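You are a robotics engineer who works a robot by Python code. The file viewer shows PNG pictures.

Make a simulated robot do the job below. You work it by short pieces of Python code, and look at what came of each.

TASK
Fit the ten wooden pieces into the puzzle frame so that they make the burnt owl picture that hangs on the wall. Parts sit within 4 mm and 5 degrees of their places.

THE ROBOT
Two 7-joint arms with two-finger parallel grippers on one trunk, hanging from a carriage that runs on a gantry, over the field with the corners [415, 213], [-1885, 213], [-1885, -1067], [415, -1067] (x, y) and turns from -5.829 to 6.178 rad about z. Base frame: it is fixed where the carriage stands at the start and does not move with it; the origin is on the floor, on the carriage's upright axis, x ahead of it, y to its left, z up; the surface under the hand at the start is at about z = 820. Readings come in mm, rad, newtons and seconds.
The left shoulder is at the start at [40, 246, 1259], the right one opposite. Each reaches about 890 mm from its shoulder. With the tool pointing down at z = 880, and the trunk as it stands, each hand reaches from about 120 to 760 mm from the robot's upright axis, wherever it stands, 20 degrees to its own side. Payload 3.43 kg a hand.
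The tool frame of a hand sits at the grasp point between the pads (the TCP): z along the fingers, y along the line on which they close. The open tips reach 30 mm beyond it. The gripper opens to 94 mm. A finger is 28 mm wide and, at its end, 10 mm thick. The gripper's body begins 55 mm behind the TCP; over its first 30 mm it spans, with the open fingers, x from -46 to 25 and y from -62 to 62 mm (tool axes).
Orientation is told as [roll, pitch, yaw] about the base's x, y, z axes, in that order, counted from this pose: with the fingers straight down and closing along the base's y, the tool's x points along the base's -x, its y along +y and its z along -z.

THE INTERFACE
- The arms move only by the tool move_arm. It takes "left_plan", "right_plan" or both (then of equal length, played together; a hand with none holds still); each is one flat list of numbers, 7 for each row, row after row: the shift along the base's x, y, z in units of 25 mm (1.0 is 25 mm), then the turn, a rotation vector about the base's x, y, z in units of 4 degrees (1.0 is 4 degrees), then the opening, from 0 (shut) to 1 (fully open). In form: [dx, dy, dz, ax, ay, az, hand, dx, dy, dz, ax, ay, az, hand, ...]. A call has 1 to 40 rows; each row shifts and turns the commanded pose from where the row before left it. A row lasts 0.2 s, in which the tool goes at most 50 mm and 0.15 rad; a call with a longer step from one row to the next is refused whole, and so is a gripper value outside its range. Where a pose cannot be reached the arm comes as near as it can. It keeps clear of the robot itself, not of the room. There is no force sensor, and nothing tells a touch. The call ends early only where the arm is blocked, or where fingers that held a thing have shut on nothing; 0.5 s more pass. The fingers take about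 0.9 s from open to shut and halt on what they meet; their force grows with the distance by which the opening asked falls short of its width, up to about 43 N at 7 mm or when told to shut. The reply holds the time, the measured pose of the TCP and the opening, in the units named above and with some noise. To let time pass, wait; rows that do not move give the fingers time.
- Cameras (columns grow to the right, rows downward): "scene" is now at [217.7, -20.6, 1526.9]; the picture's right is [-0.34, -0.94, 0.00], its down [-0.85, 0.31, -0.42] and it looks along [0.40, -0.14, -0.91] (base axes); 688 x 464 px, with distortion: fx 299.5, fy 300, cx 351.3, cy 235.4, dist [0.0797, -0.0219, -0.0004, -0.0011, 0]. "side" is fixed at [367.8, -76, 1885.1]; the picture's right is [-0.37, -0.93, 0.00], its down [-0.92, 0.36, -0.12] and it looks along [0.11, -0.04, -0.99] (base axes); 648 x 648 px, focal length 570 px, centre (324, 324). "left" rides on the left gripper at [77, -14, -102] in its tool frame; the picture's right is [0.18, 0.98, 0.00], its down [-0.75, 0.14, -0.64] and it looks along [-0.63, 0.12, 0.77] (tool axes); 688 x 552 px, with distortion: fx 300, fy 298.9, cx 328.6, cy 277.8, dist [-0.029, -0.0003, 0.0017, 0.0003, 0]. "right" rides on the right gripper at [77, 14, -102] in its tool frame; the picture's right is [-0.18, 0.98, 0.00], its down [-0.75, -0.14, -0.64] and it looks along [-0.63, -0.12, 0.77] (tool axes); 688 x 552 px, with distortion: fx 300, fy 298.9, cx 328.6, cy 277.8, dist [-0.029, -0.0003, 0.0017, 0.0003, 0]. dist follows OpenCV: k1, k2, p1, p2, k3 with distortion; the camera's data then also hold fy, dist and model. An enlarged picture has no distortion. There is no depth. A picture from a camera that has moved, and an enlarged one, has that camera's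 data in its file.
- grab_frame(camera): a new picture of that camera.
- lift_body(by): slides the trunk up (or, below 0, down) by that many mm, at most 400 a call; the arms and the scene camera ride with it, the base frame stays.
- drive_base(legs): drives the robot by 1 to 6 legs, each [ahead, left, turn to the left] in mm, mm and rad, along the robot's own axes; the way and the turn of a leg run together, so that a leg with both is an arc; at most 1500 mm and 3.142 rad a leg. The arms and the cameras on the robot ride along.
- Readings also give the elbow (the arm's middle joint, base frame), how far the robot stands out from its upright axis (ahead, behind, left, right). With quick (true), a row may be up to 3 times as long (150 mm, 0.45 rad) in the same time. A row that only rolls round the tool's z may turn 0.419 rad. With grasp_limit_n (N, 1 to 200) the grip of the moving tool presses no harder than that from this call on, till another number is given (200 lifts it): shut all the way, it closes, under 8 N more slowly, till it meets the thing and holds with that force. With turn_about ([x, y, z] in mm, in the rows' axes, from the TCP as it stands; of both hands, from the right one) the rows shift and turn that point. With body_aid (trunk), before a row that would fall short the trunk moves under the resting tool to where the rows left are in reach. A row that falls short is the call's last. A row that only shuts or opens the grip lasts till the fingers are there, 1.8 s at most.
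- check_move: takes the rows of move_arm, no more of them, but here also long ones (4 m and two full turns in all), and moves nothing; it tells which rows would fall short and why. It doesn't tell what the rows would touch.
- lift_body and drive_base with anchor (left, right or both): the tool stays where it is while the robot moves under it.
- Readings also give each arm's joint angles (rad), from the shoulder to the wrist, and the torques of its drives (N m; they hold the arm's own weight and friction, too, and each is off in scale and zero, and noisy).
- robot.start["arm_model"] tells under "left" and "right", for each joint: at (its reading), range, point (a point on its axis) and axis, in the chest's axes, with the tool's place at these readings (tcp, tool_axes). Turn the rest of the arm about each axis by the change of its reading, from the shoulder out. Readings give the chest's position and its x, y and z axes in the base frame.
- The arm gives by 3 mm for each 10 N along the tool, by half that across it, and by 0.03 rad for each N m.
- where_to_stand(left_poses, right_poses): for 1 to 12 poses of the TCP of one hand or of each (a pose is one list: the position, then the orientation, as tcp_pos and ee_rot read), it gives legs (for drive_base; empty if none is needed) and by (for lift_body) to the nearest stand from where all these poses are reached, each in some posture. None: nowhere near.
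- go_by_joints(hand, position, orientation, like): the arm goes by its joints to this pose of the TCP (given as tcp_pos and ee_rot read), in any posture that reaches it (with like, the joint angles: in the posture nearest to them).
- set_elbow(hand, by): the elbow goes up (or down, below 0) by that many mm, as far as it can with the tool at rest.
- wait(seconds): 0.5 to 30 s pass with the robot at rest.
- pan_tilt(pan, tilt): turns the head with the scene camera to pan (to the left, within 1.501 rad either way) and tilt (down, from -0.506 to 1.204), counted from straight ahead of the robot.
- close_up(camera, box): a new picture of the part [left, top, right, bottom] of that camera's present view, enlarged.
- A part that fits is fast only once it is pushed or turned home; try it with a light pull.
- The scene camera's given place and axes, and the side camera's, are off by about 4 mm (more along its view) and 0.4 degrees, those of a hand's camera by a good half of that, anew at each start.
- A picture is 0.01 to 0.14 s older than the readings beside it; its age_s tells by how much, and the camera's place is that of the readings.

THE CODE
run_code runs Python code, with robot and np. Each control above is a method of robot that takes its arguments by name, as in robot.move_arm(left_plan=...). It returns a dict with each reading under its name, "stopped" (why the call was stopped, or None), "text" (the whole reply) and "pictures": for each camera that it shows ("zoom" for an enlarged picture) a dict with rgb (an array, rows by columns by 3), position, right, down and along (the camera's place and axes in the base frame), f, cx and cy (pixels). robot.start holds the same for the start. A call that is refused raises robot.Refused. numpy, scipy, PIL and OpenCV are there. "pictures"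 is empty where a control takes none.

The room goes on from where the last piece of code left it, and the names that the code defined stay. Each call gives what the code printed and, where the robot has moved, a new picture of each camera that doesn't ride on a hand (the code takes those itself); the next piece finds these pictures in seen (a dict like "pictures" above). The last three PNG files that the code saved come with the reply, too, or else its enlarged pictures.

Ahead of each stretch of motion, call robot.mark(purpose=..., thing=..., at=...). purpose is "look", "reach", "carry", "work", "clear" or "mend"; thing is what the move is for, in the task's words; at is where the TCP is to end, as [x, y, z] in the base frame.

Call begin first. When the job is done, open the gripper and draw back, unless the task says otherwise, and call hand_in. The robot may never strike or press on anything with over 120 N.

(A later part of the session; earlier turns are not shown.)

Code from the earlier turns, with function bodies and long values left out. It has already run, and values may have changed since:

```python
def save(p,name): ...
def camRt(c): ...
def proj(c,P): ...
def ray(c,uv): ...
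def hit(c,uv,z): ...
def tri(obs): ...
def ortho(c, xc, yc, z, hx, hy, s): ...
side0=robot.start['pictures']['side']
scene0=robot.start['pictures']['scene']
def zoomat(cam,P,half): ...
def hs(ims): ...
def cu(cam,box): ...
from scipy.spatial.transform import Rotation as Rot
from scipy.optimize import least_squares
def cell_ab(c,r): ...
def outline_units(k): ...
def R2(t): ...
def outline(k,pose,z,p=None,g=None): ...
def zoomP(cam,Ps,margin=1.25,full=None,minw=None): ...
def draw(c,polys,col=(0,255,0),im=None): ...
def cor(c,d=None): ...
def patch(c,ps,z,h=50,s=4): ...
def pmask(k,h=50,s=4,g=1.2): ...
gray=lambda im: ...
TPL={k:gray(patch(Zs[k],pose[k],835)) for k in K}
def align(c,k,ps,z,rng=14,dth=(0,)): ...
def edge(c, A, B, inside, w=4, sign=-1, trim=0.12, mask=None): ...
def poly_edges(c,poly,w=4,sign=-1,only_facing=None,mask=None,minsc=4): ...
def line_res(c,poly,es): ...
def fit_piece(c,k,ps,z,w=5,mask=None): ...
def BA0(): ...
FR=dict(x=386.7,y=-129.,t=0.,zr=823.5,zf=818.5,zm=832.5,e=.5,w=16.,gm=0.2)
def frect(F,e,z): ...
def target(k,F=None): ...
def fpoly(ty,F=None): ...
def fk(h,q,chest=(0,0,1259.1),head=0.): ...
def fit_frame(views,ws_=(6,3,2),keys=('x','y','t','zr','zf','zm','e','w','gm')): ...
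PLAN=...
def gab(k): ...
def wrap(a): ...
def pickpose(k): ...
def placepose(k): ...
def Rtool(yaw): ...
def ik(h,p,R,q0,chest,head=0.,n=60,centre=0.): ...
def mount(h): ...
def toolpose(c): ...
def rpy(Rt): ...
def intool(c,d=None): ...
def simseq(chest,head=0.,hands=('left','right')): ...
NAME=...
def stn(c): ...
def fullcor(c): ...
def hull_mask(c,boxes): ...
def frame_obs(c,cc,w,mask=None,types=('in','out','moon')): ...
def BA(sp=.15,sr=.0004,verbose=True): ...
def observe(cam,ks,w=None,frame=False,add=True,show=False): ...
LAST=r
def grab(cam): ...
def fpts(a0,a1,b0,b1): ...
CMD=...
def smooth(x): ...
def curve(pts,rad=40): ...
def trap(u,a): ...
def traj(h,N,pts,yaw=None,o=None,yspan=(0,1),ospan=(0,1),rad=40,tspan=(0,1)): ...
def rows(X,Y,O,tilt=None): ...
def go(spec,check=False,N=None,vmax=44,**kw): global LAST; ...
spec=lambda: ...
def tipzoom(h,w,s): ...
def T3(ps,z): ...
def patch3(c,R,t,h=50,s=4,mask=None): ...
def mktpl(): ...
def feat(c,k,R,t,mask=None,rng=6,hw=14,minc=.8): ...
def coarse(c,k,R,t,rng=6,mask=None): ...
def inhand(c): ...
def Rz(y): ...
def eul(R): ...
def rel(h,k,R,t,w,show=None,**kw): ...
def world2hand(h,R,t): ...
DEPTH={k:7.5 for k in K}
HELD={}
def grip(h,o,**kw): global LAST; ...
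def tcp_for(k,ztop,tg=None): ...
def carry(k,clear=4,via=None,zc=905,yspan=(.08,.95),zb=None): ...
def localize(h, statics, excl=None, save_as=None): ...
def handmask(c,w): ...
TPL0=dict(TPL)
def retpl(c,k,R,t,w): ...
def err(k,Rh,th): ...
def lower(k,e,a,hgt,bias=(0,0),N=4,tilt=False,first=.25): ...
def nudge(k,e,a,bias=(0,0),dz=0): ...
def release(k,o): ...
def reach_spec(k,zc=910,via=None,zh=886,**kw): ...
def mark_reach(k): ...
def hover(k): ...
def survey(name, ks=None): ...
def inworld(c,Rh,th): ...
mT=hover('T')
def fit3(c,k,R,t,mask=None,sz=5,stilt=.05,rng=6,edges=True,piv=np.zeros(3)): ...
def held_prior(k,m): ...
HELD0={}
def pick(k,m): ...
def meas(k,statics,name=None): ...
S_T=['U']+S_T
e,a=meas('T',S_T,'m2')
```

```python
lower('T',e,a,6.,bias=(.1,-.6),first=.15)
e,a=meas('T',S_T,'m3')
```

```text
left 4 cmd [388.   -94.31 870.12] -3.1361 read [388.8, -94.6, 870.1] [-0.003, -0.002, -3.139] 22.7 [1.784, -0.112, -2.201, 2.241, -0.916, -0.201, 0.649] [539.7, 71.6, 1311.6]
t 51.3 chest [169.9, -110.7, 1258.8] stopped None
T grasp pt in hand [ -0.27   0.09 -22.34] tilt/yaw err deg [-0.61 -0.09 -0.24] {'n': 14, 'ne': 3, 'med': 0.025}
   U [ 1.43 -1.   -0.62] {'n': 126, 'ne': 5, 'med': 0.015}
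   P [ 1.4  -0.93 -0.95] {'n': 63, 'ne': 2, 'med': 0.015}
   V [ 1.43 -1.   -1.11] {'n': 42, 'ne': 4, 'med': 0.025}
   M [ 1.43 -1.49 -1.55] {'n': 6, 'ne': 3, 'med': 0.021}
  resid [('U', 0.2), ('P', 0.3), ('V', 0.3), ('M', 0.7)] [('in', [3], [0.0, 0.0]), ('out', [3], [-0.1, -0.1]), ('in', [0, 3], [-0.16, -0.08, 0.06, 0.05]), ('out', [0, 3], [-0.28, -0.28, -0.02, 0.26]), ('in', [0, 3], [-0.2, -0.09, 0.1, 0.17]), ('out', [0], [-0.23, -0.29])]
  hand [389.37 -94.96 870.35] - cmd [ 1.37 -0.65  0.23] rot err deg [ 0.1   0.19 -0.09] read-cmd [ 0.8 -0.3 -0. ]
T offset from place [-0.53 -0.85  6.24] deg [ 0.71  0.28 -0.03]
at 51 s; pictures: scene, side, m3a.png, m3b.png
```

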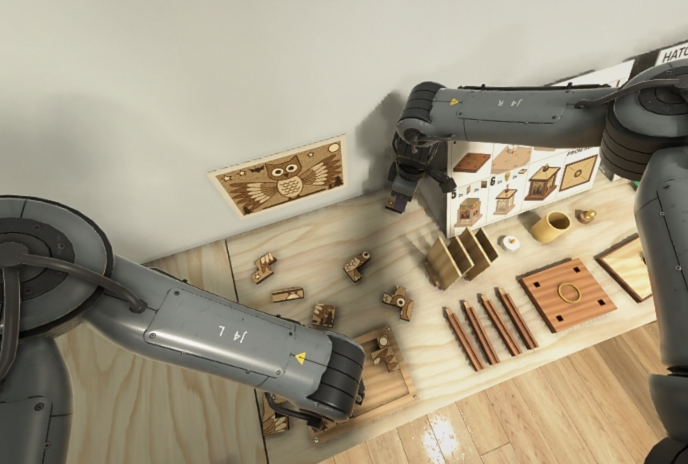

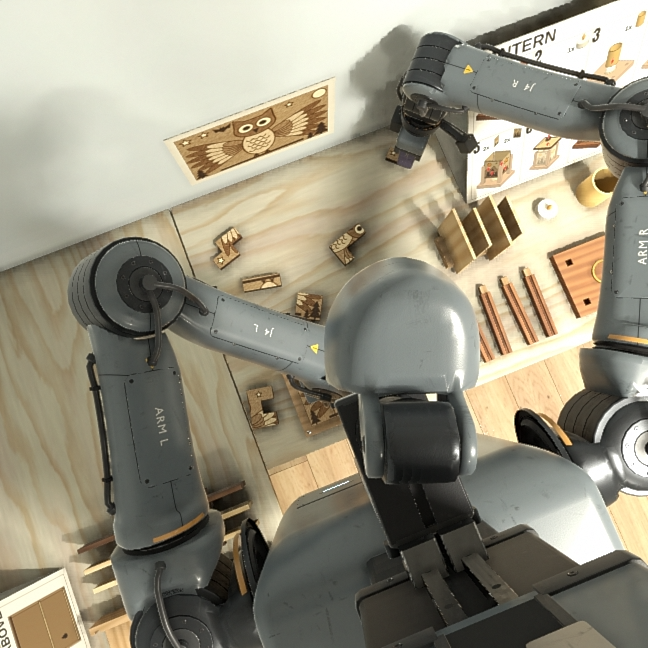

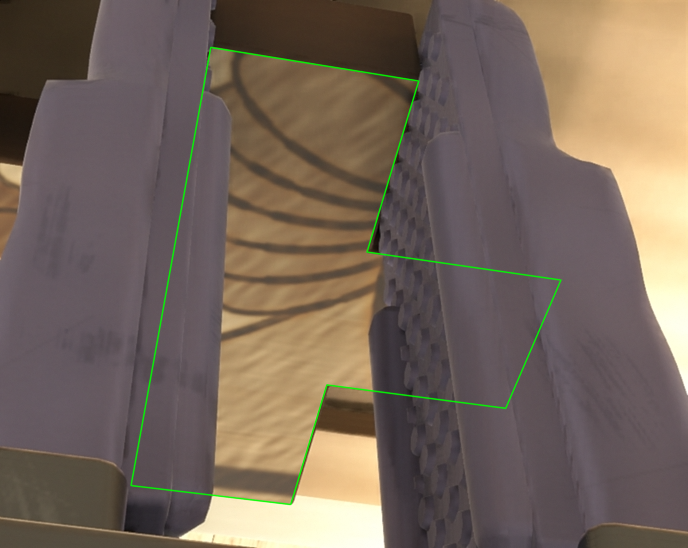

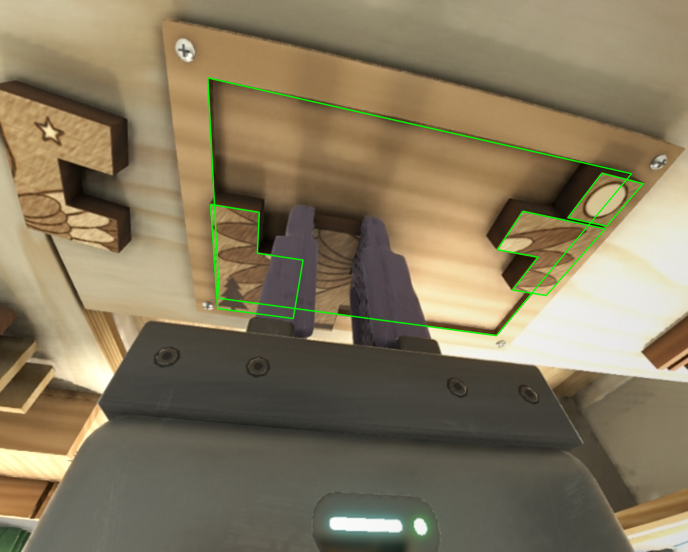

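```python
lower('T',e,a,-.1,bias=(.1,-.05),N=3,first=.1)
e,a=meas('T',S_T,'m4')
```

```text
left 3 cmd [388.62 -93.49 863.78] -3.1357 read [388.9, -95.4, 863.4] [-0.002, -0.001, -3.135] 22.3 [1.77, -0.117, -2.215, 2.225, -0.911, -0.211, 0.641] [541.1, 67.6, 1307.8]
t 52.5 chest [169.9, -110.8, 1258.7] stopped None
T grasp pt in hand [ -0.26   0.07 -22.33] tilt/yaw err deg [-0.71 -0.17 -0.2 ] {'n': 13, 'ne': 3, 'med': 0.041}
   U [-0.08 -1.37 -0.77] {'n': 115, 'ne': 5, 'med': 0.014}
   P [-0.05 -1.28 -0.84] {'n': 54, 'ne': 3, 'med': 0.014}
   V [-0.42 -1.38 -1.28] {'n': 42, 'ne': 5, 'med': 0.025}
   M [-0.43 -1.87 -1.74] {'n': 6, 'ne': 3, 'med': 0.029}
  resid [('U', 0.2), ('P', 0.3), ('V', 0.4), ('M', 0.7)] [('in', [3], [-0.0, -0.0]), ('out', [3], [-0.14, -0.1]), ('in', [0, 3], [-0.14, -0.07, 0.05, 0.01]), ('out', [0, 3], [-0.3, -0.26, -0.02, 0.26]), ('in', [0, 3], [-0.2, -0.1, 0.13, 0.07]), ('out', [0], [-0.23, -0.29])]
  hand [390.42 -95.14 863.94] - cmd [ 1.8  -1.65  0.16] rot err deg [ 0.15  0.09 -0.09] read-cmd [ 0.3 -1.9 -0.4]
T offset from place [ 0.55 -1.03 -0.19] deg [0.87 0.26 0.04]
at 53 s; pictures: scene, side, m4a.png, m4b.png
```

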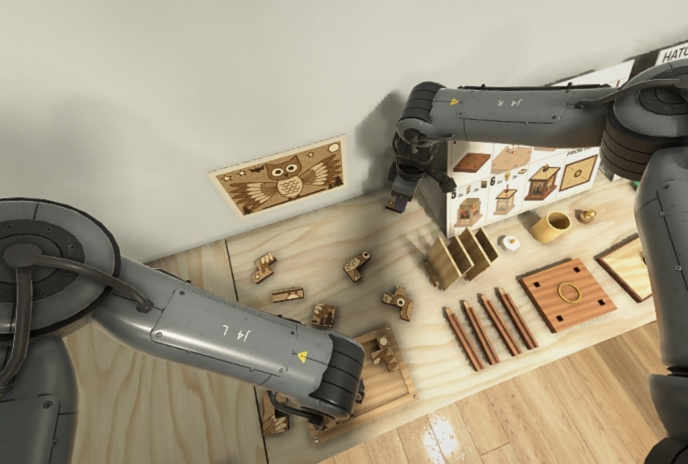

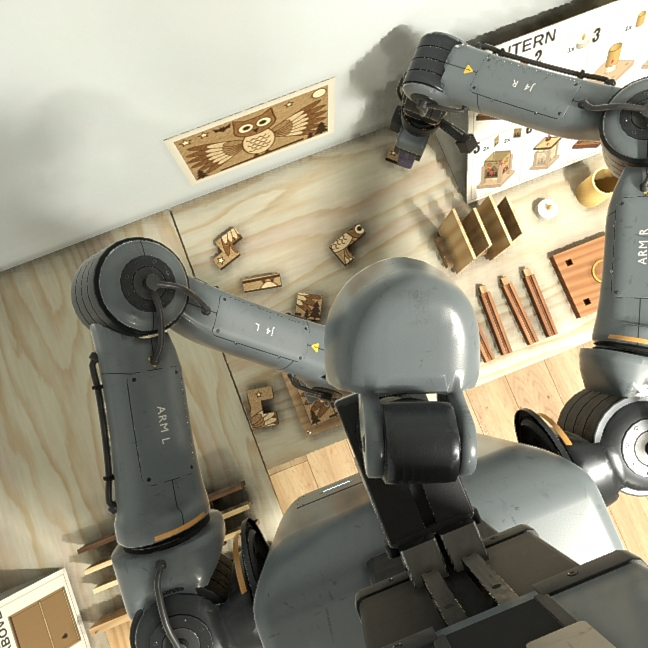

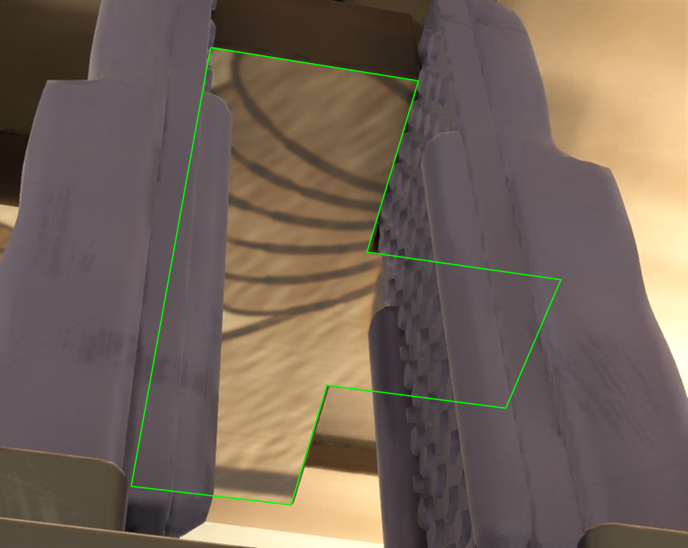

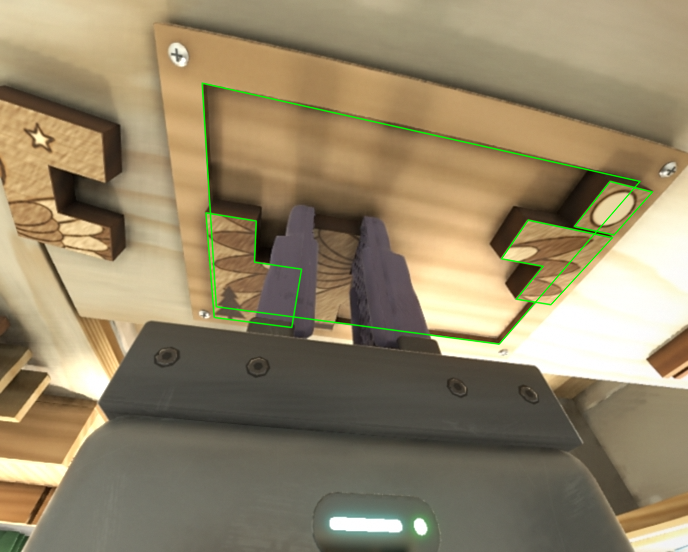

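```python
def nudge(k,e,a,bias=(0,0),dz=0,N=2):
    h=PLAN[k][0]; C=CMD[h]; v=Rz(C['y'])@HELD[k][1]
    d=np.r_[np.array(bias)-e[:2],dz]-(Rz(-a[2])@v-v)
    return go({h:dict(pts=[C['p']+d],yaw=C['y']-a[2],tspan=(0,.5))},N=N)
nudge('T',e,a,(-.1,0),dz=.3)
e,a=meas('T',S_T,'m5')
```

```text
left 2 cmd [387.97 -92.49 864.08] -3.1364 read [388.8, -94.6, 863.9] [-0.002, -0.001, -3.135] 22.3 [1.77, -0.115, -2.215, 2.231, -0.911, -0.215, 0.641] [540.1, 72.8, 1308.4]
t 53.4 chest [169.9, -110.8, 1258.7] stopped None
T grasp pt in hand [ -0.27   0.06 -22.33] tilt/yaw err deg [ 0.04 -0.12 -0.19] {'n': 13, 'ne': 2, 'med': 0.03}
   U [-0.05 -0.9  -0.52] {'n': 118, 'ne': 5, 'med': 0.014}
   P [-0.16 -0.78 -0.62] {'n': 51, 'ne': 1, 'med': 0.016}
   V [-0.45 -0.94 -0.86] {'n': 42, 'ne': 4, 'med': 0.025}
   M [-0.47 -1.37 -1.26] {'n': 6, 'ne': 3, 'med': 0.031}
  resid [('U', 0.2), ('P', 0.3), ('V', 0.4), ('M', 0.5)] [('in', [3], [-0.0, -0.0]), ('out', [3], [-0.1, -0.1]), ('in', [0, 3], [-0.1, -0.05, 0.06, 0.06]), ('out', [0, 3], [-0.23, -0.23, -0.01, 0.26]), ('in', [0, 3], [-0.18, -0.08, 0.05, 0.09]), ('out', [0], [-0.23, -0.28])]
  hand [389.9  -93.92 863.91] - cmd [ 1.92 -1.43 -0.16] rot err deg [ 0.12  0.08 -0.04] read-cmd [ 0.8 -2.1 -0.2]
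T offset from place [ 0.05  0.18 -0.17] deg [0.08 0.2  0.07]
at 53 s; pictures: scene, side, m5a.png, m5b.png
```

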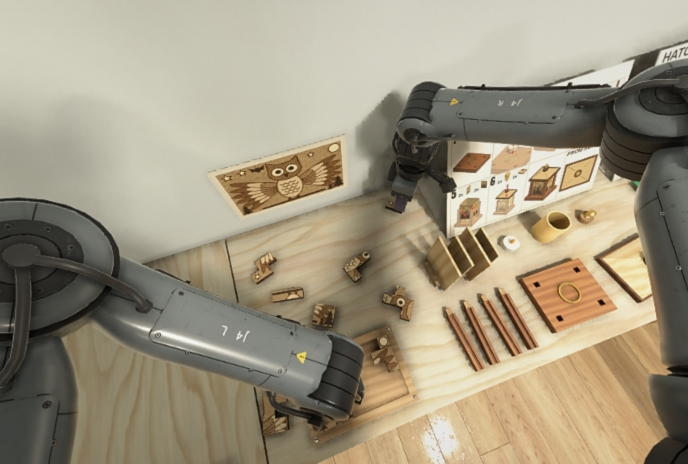

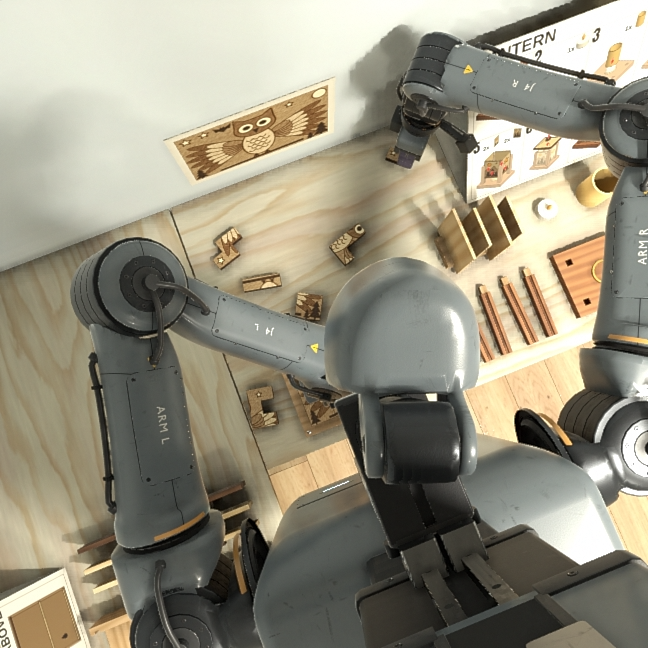

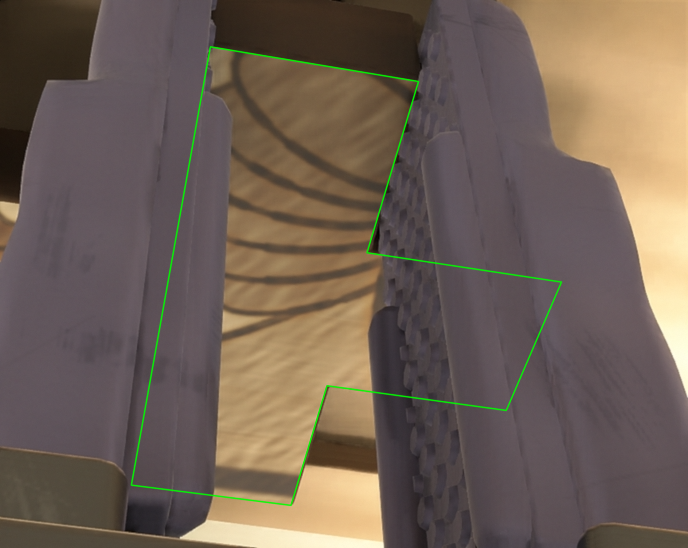

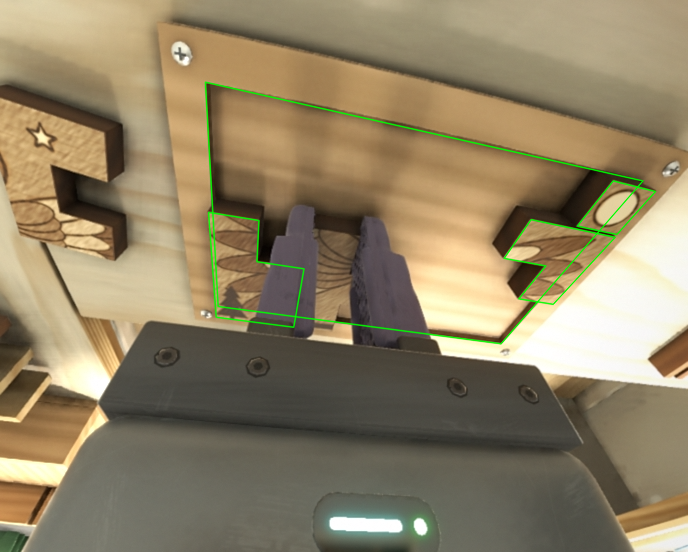

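```python
release('T',33)
mark_reach('S'); go({'left':reach_spec('S',yspan=(.17,.95))},vmax=36)
TPL['T']=TPL0['T']
survey('s3.png'); mS=hover('S')
```

```text
opening 33.4 t 54.1 None
left 19 cmd [692.58  -2.4  886.  ] -1.2645 read [693.4, -3.5, 886.2] [-0.002, 0.005, -1.264] 60.5 [1.705, 0.272, -2.149, 1.471, -1.049, 0.182, 1.517] [543.2, 200.1, 1286.3]
t 58.4 chest [169.9, -110.8, 1258.4] stopped None
V in frame: off [ 0.05 -0.34] -0.18 {'n': 41, 'ne': 6, 'med': 0.016}
P in frame: off [-0.4 -0.3] 0.07 {'n': 115, 'ne': 6, 'med': 0.019}
T in frame: off [0.18 0.22] 0.02 {'n': 90, 'ne': 8, 'med': 0.015}
S grasp pt in hand [ -0.92  -2.55 -51.84] tilt/yaw err deg [ 0.14 -0.07  0.08] {'n': 78, 'ne': 6, 'med': 0.028}
at 58 s; pictures: scene, side, s3.png, hover_S.png
```

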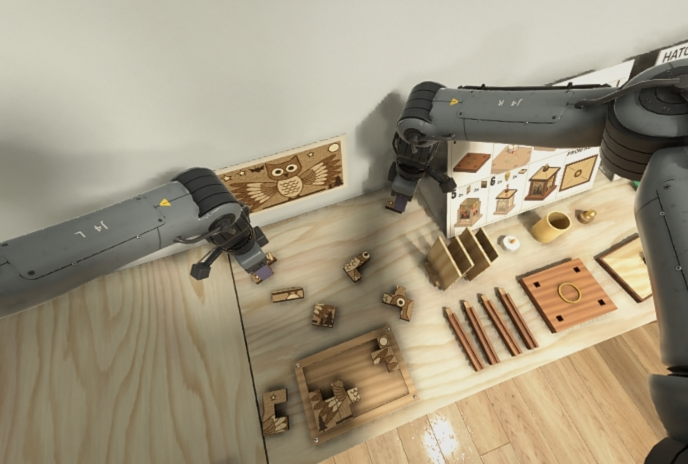

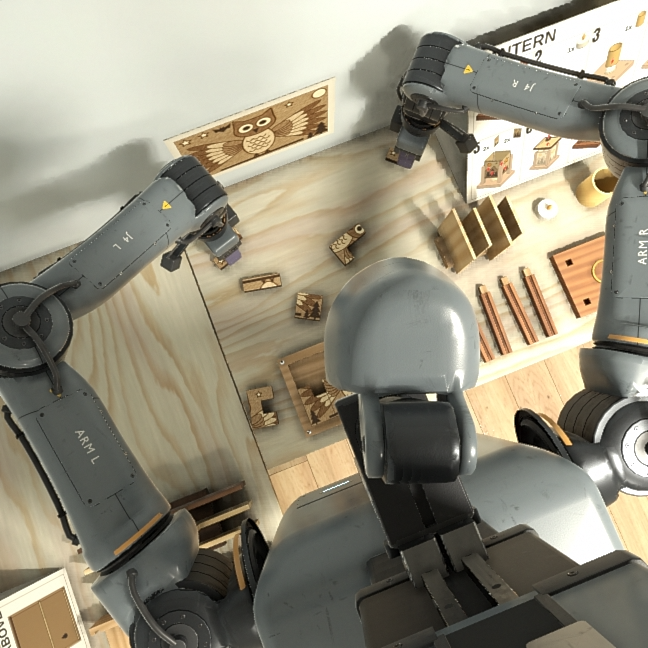

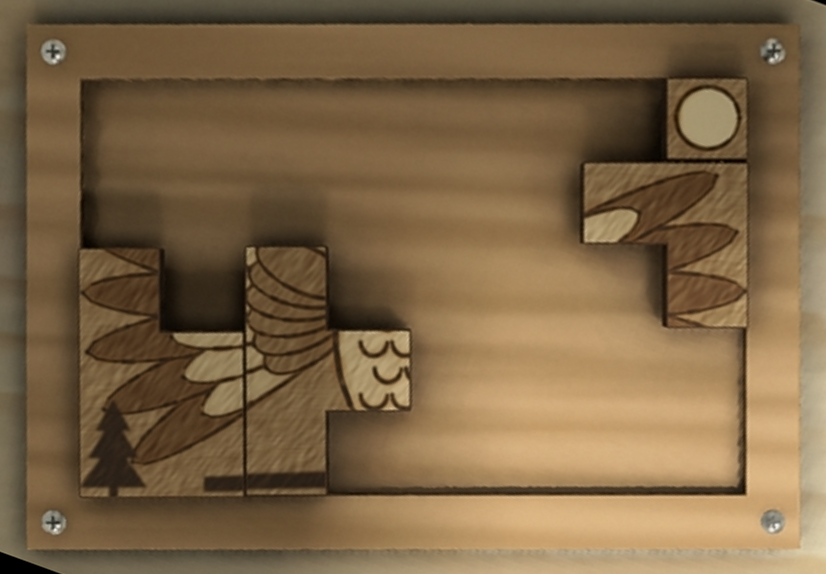

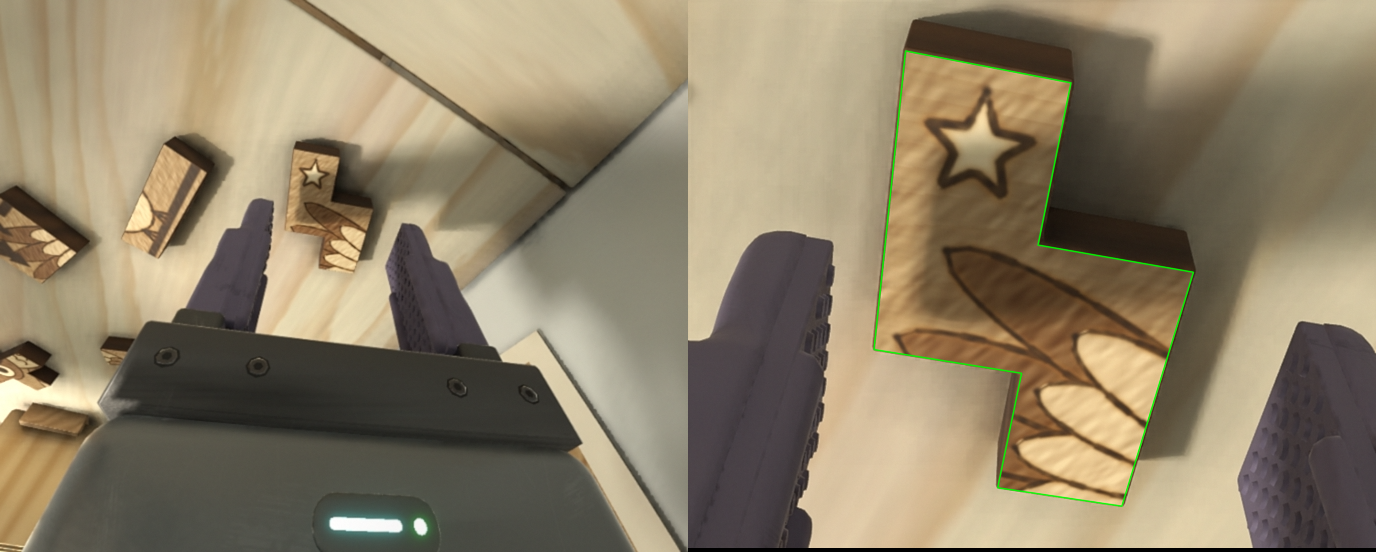

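```python
OFFS={'left':np.array([1.8,-.8,0]),'right':np.array([.8,0,-.3])}
def carry(k,clear=3,via=None,zc=905,yspan=(.1,.9),zb=None):
    h=PLAN[k][0]; C=CMD[h]; P,y=tcp_for(k,(zb or FR['zm'])+14+clear); P=P-OFFS[h]
    robot.mark(purpose='carry',thing=NAME[k],at=tcp_for(k,FR['zm'])[0].round(1).tolist())
    return go({h:dict(pts=[np.r_[C['p'][:2],zc]]+(via or [])+[np.r_[P[:2],zc],P],yaw=y,yspan=yspan,rad=35)},vmax=36)
def reach_spec(k,zc=910,via=None,zh=886,**kw):
    h=PLAN[k][0]; a,y=pickpose(k); a=a-OFFS[h][:2]; C=CMD[h]
    d=dict(pts=([np.r_[C['p'][:2],zc]] if C['p'][2]<880 else [])+(via or [])+[np.r_[a,zc],np.r_[a,zh]],yaw=y,o=PLAN[k][3]+13,yspan=(.17,.95),ospan=(.35,1),rad=35); d.update(kw); return d
def okgrip(k): assert -2<LAST[PLAN[k][0]+'_opening']-PLAN[k][3]<1 and abs(HELD[k][2][2]+30-DEPTH[k])<1.5 and abs(HELD[k][2][0])<2
pick('S',mS); okgrip('S')
carry('S',clear=3)
S_S=['U','P','T','V',fpts(45,80,-50,30),fpts(45,80,30,115),fpts(-30,50,85,115)]
e,a=meas('S',S_S,'n1')
```

```text
left 4 cmd [689.87  -2.29 856.66] -1.263 read [690.1, -4.0, 855.9] [-0.002, 0.005, -1.266] 60.5 [1.66, 0.25, -2.185, 1.442, -0.998, 0.159, 1.52] [546.5, 192.6, 1273.6]
t 59.4 chest [169.8, -110.8, 1259.0] stopped None
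opening 46.9 t 60.9 None
S grasp pt in hand [ -1.24  -0.09 -22.55] tilt/yaw err deg [ 0.17 -0.02  0.01] {'n': 79, 'ne': 5, 'med': 0.017}
left 19 cmd [411.05 -57.44 881.39] 3.1415 read [412.6, -58.4, 881.5] [-0.001, 0.002, -3.14] 46.9 [1.826, 0.038, -2.231, 2.302, -0.908, -0.206, 0.539] [544.6, 122.9, 1324.5]
t 65.0 chest [169.9, -110.8, 1258.3] stopped None
S grasp pt in hand [ -1.27  -0.08 -22.57] tilt/yaw err deg [0.2  0.02 0.02] {'n': 76, 'ne': 7, 'med': 0.018}
   U [-0.07 -1.49 -0.45] {'n': 129, 'ne': 5, 'med': 0.013}
   P [ 0.13 -1.44 -0.4 ] {'n': 50, 'ne': 3, 'med': 0.019}
   T [ 0.54 -1.32 -0.09] {'n': 10, 'ne': 1, 'med': 0.021}
   V [ 0.02 -1.48 -0.85] {'n': 40, 'ne': 5, 'med': 0.029}
  resid [('U', 0.2), ('P', 0.2), ('T', 0.3), ('V', 0.3)] [('in', [3], [0.04, 0.04]), ('out', [3], [-0.08, -0.08]), ('in', [3], [0.05, 0.1]), ('out', [0], [-0.26, -0.26]), ('in', [3], [0.06, 0.09]), ('out', [0], [-0.2, -0.2])]
  hand [412.92 -58.   882.17] - cmd [ 1.87 -0.57  0.78] rot err deg [-0.04 -0.09  0.05] read-cmd [ 1.6 -1.   0.1]
S offset from place [ 0.14  0.2  17.75] deg [-0.24 -0.12  0.06]
at 65 s; pictures: scene, side, held_S.png, n1a.png, n1b.png
```

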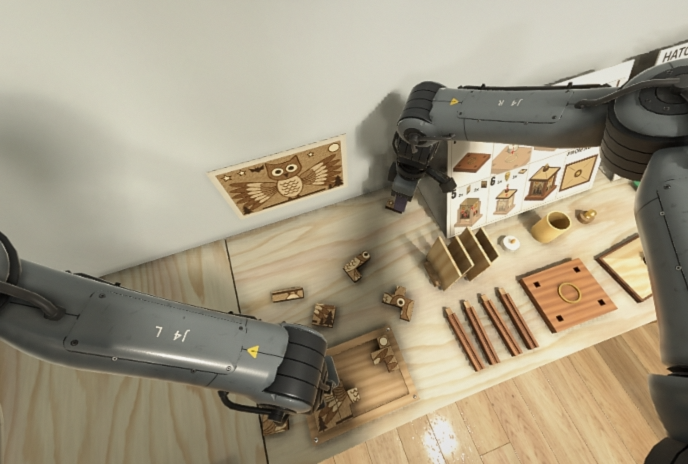

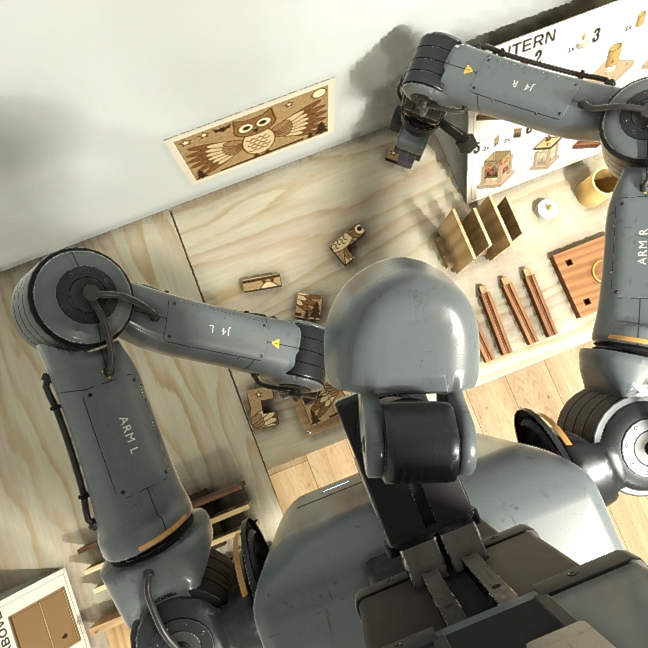

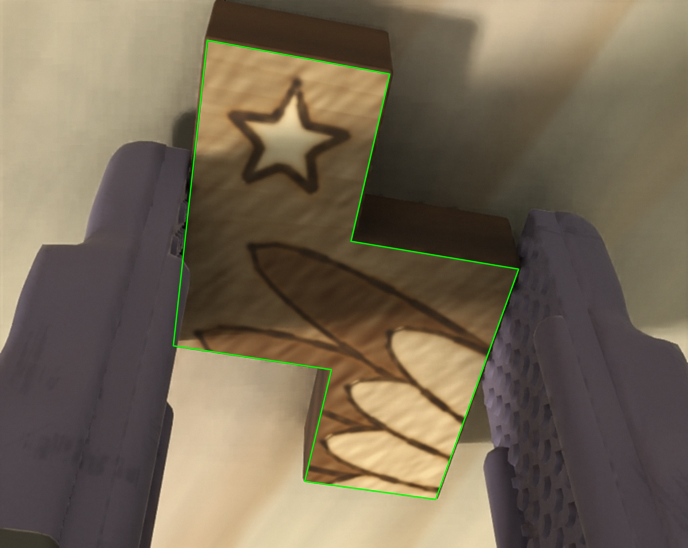

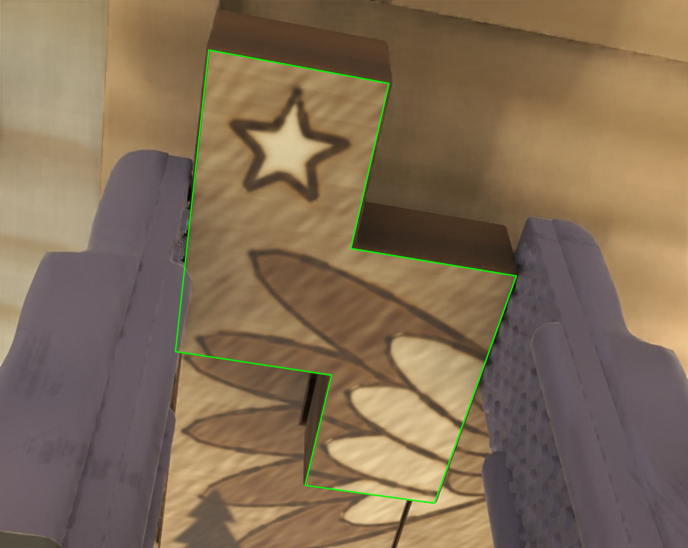

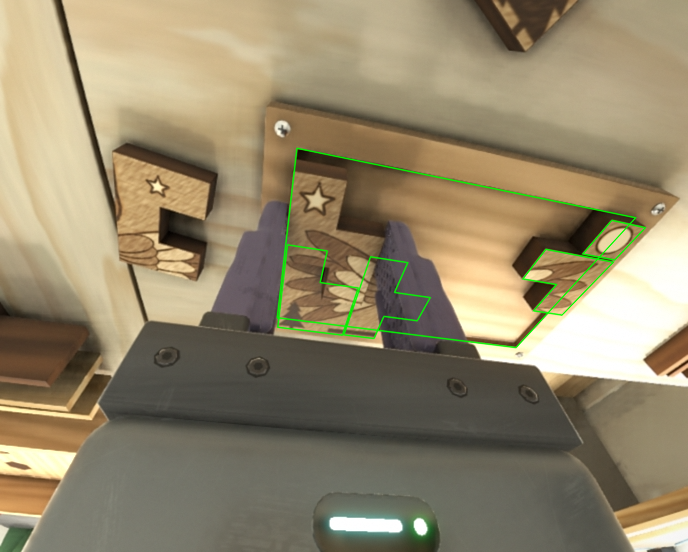

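```python
lower('S',e,a,10.5,bias=(0,.1),N=3,first=.15)
e,a=meas('S',S_S,'n2')
```

```text
left 3 cmd [410.91 -57.54 874.14] 3.1405 read [411.7, -58.4, 874.0] [-0.001, 0.002, -3.14] 46.9 [1.805, 0.031, -2.244, 2.286, -0.902, -0.222, 0.531] [547.5, 119.4, 1322.5]
t 65.8 chest [169.9, -111.8, 1259.3] stopped None
S grasp pt in hand [ -1.28  -0.08 -22.56] tilt/yaw err deg [0.23 0.06 0.02] {'n': 76, 'ne': 7, 'med': 0.019}
   U [ 0.95 -1.45 -1.49] {'n': 130, 'ne': 5, 'med': 0.013}
   P [ 0.69 -1.28 -1.59] {'n': 46, 'ne': 2, 'med': 0.023}
   T [ 0.95 -1.29 -1.28] {'n': 2, 'ne': 1, 'med': 0.005}
   V [ 0.37 -1.48 -1.74] {'n': 42, 'ne': 5, 'med': 0.028}
  resid [('U', 0.2), ('P', 0.2), ('V', 0.4)] [('in', [3], [0.01, 0.04]), ('out', [3], [-0.13, -0.1]), ('in', [3], [0.05, 0.1]), ('out', [0], [-0.26, -0.3]), ('out', [0], [-0.23, -0.23])]
  hand [412.42 -58.52 874.28] - cmd [ 1.52 -0.98  0.14] rot err deg [-0.04 -0.09  0.09] read-cmd [ 0.8 -0.9 -0.1]
S offset from place [-0.35 -0.32  9.87] deg [-0.27 -0.14  0.04]
at 66 s; pictures: scene, side, n2a.png, n2b.png
```

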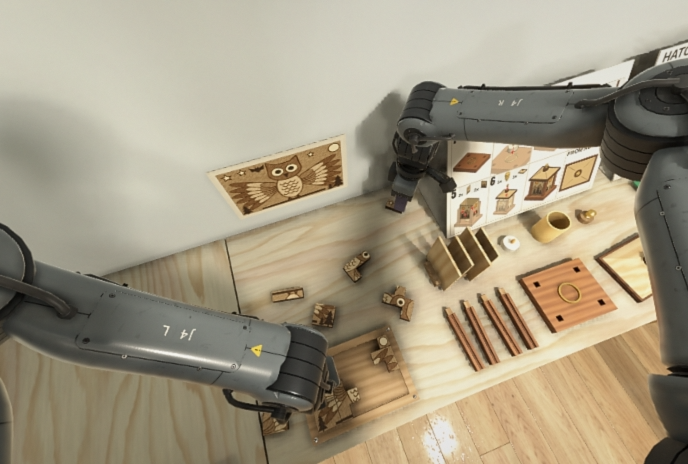

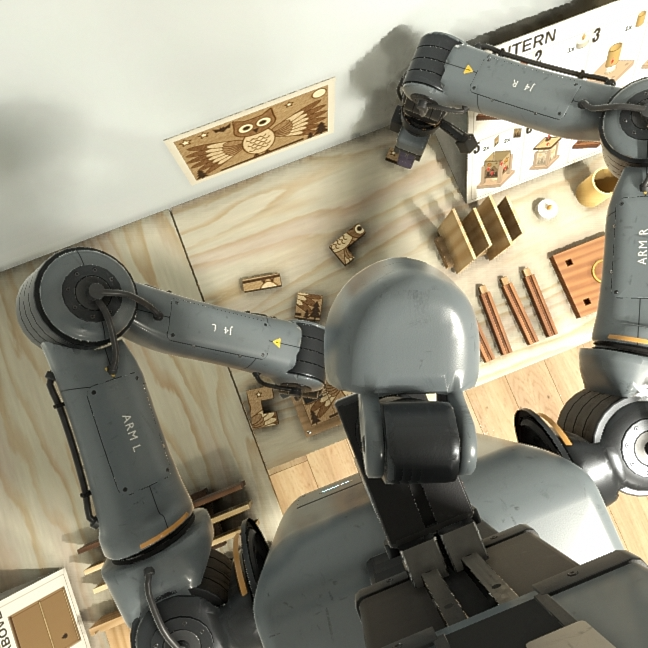

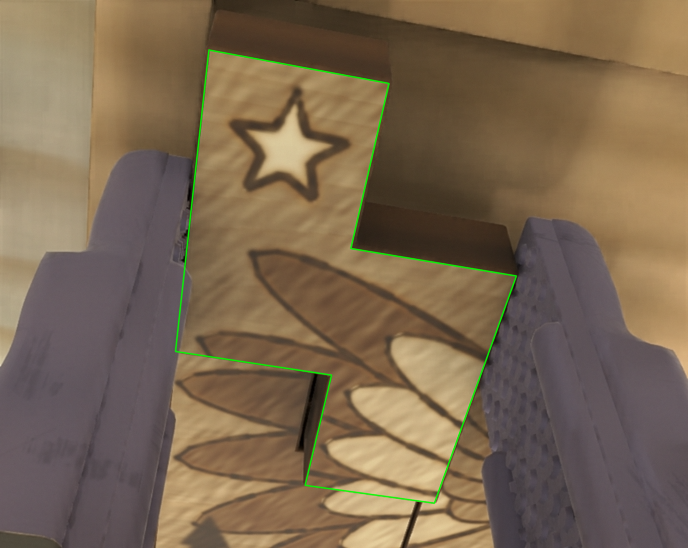

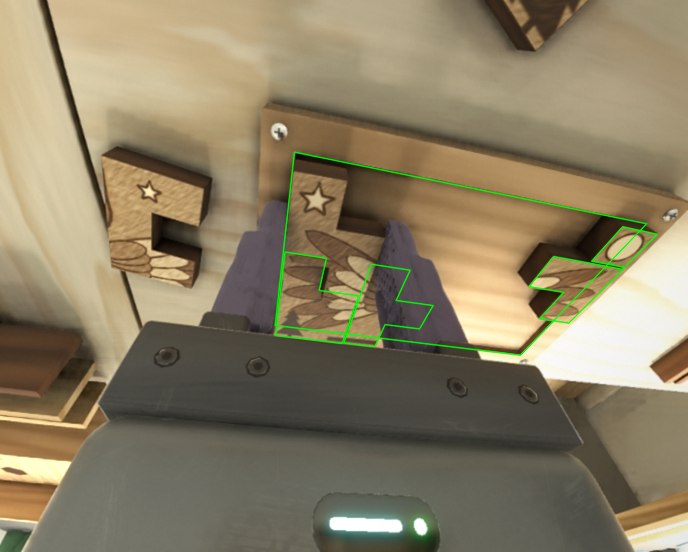

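```python
lower('S',e,a,.1,bias=(-.2,.05),N=4,first=.1)
e,a=meas('S',S_S,'n3')
```

```text
left 4 cmd [411.06 -57.18 864.37] 3.1397 read [411.4, -58.0, 865.0] [-0.001, 0.002, -3.14] 46.9 [1.78, 0.024, -2.26, 2.267, -0.895, -0.241, 0.517] [544.8, 118.8, 1309.3]
t 66.9 chest [170.0, -111.7, 1259.4] stopped None
S grasp pt in hand [ -1.27  -0.08 -22.57] tilt/yaw err deg [ 0.13 -0.03  0.01] {'n': 76, 'ne': 7, 'med': 0.021}
   U [-0.83 -0.6  -0.66] {'n': 133, 'ne': 5, 'med': 0.014}
   P [-0.76 -0.54 -0.65] {'n': 34, 'ne': 2, 'med': 0.027}
   T [-0.68 -0.85 -0.63] {'n': 4, 'ne': 1, 'med': 0.002}
   V [-0.68 -0.59 -0.76] {'n': 41, 'ne': 5, 'med': 0.028}
  resid [('U', 0.2), ('P', 0.3), ('T', 2.5), ('V', 0.3)] [('in', [3], [0.04, 0.05]), ('out', [3], [-0.09, -0.09]), ('in', [3], [0.09, 0.09]), ('out', [0, 3], [-0.28, -0.28, -0.02, 0.25]), ('in', [3], [0.07, 0.07]), ('out', [0], [-0.18, -0.25])]
  hand [412.38 -58.69 864.74] - cmd [ 1.32 -1.52  0.37] rot err deg [-0.07 -0.05  0.21] read-cmd [ 0.3 -0.8  0.6]
S offset from place [-0.42 -0.51  0.34] deg [-0.21 -0.02  0.1 ]
at 67 s; pictures: scene, side, n3a.png, n3b.png
```

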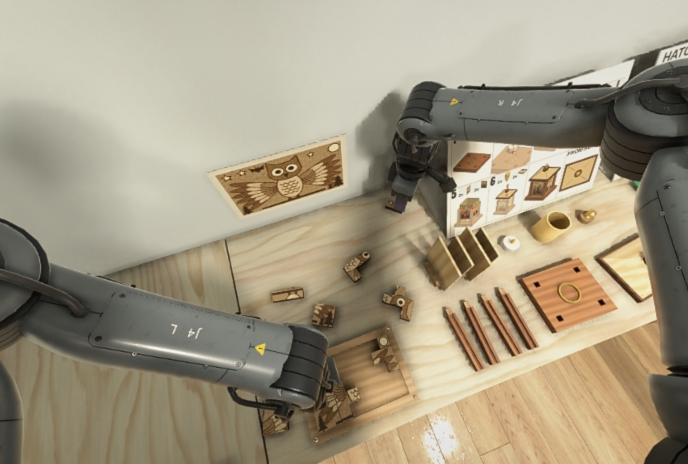

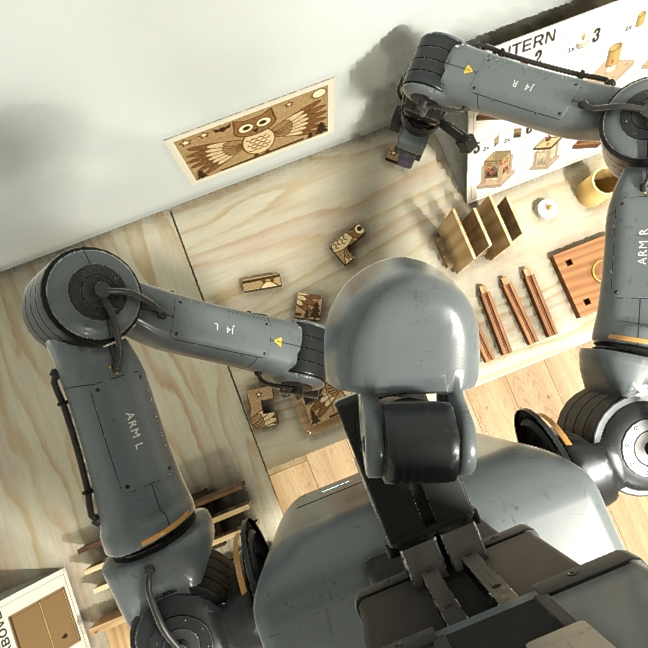

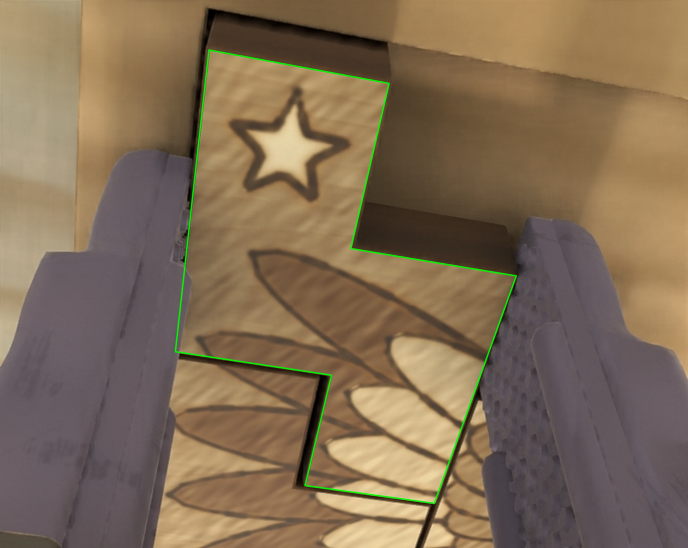

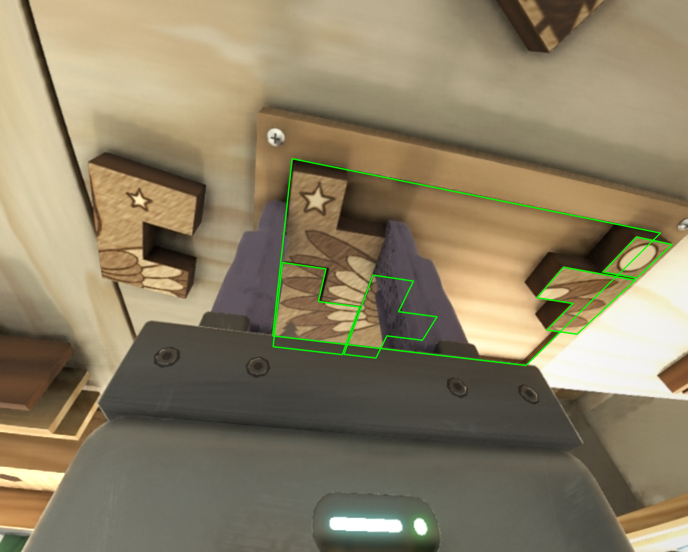

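```python
Pb,eb=tri([(cor(side0),np.array([244.,483])),(cor(scene0),np.array([285.,373]))]); print('board corner',Pb,eb)
assert Pb[0]<335
release('S',56)
mark_reach('U'); C=CMD['left']
go({'left':dict(pts=[np.r_[C['p'][:2],915],[425,110,920]],yaw=pickpose('U')[1],o=84,yspan=(.22,1),ospan=(.45,1),rad=35)},vmax=32)
TPL['S']=TPL0['S']
survey('s4.png'); mI2=hover('I2')
```

```text
board corner [277.7688 112.3249 845.0353] [np.float64(1.0989362565102474), np.float64(1.0989362565103349)]
opening 55.5 t 67.7 None
14 left hand would fall short: row 11, 13 (row 11: joint 4, 5 at its end (1 is at the shoulder); short by 17.0 mm and 0.14 rad; the last pose is in reach with the trunk moved by 50.0 mm; with body_aid the robot looks for a place from which the rows are in reach)
Traceback (most recent call last):
  File "code47", line 6, in <module>
    go({'left':dict(pts=[np.r_[C['p'][:2],915],[425,110,920]],yaw=pickpose('U')[1],o=84,yspan=(.22,1),ospan=(.45,1),rad=35)},vmax=32)
    ~~^^^^^^^^^^^^^^^^^^^^^^^^^^^^^^^^^^^^^^^^^^^^^^^^^^^^^^^^^^^^^^^^^^^^^^^^^^^^^^^^^^^^^^^^^^^^^^^^^^^^^^^^^^^^^^^^^^^^^^^^^^^^^^^
  File "code23", line 44, in go
    raise Exception(ck)
Exception: left hand would fall short: row 11, 13 (row 11: joint 4, 5 at its end (1 is at the shoulder); short by 17.0 mm and 0.14 rad; the last pose is in reach with the trunk moved by 50.0 mm; with body_aid the robot looks for a place from which the rows are in reach)
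at 68 s; pictures: scene, side
```

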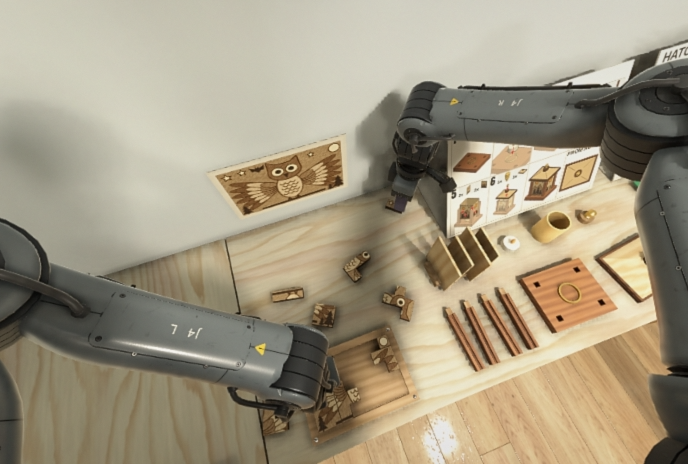

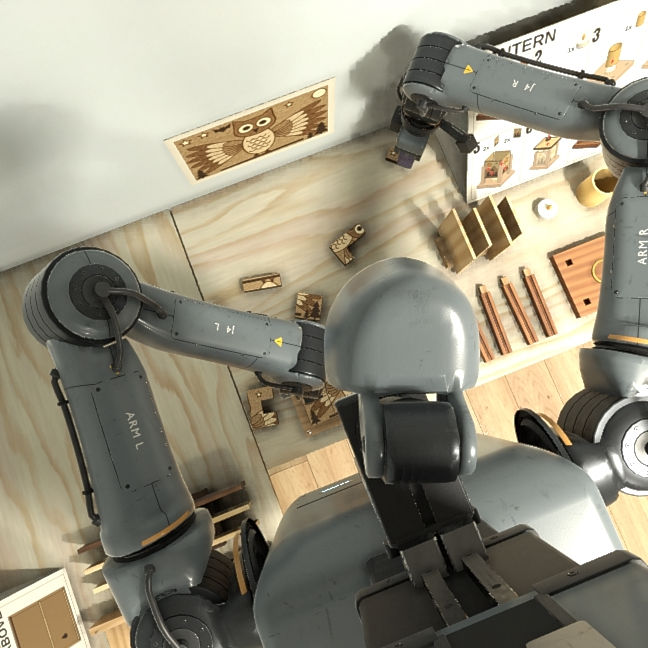

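```python
def chain_check(h,wps):
    p=CMD[h]['p'];y=CMD[h]['y'];R=[]
    for P,Y,n in wps:
        P=np.array(P,float); R+=[*((P-p)/25/n),0,0,np.degrees(Y-y)/4/n,.8]*n; p,y=P,Y
    return robot.check_move(**{h+'_plan':[float(v) for v in R]})['text']
aU,yU=pickpose('U'); C=CMD['left']
for park in ([460,100,895],[480,110,895],[500,110,900]):
    print(park,chain_check('left',[(np.r_[C['p'][:2],900],C['y'],2),(park,yU,10),(np.r_[aU,886],yU,6),(np.r_[aU,856],yU,2),(np.r_[aU,895],yU,2)]))
```

```text
[460, 100, 895] every row is in reach
[480, 110, 895] every row is in reach
[500, 110, 900] every row is in reach
at 68 s; pictures: scene, side
```

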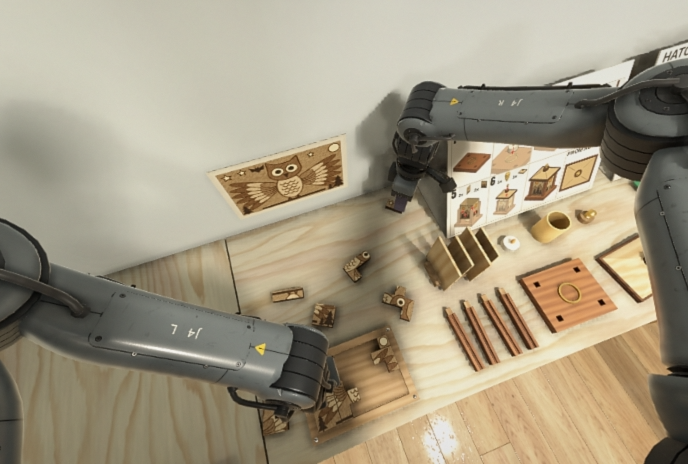

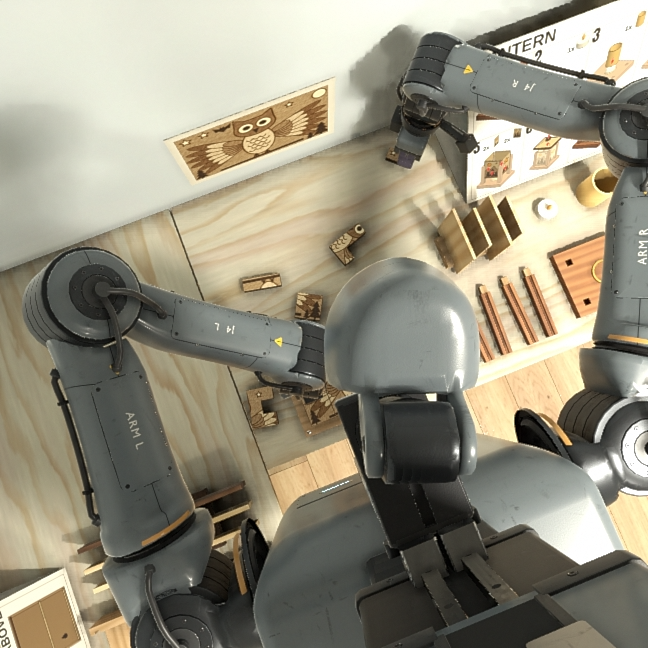

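```python
mark_reach('U'); C=CMD['left']
go({'left':dict(pts=[np.r_[C['p'][:2],900],[470,105,895]],yaw=yU,o=84,yspan=(.25,1),ospan=(.45,1),rad=30)},vmax=32)
TPL['S']=TPL0['S']
survey('s4.png'); mI2=hover('I2')
save(hs([zoomP('scene',[[640,-400,930],[720,-490,1030]]),zoomP('side',[[640,-400,930],[720,-490,1030]],minw=110)]),'o1.png')
```

```text
left 15 cmd [470. 105. 895.] -1.7524 read [469.0, 103.8, 894.1] [0.003, -0.004, -1.752] 83.9 [1.735, 0.813, -2.171, 2.368, -1.138, -0.255, 1.286] [461.8, 364.7, 1283.0]
t 71.0 chest [169.0, -111.1, 1257.9] stopped None
V in frame: off [ 0.04 -0.34] -0.16 {'n': 41, 'ne': 6, 'med': 0.016}
P in frame: off [-0.44 -0.32] 0.08 {'n': 118, 'ne': 6, 'med': 0.021}
T in frame: off [ 0.07 -0.11] -0.3 {'n': 90, 'ne': 8, 'med': 0.015}
S in frame: off [-0.66 -0.49] -0.39 {'n': 107, 'ne': 8, 'med': 0.012}
I2 grasp pt in hand [ -0.2    0.09 -55.72] tilt/yaw err deg [-0.06  0.15  0.03] {'n': 61, 'ne': 3, 'med': 0.017}
at 71 s; pictures: scene, side, s4.png, hover_I2.png, o1.png
```

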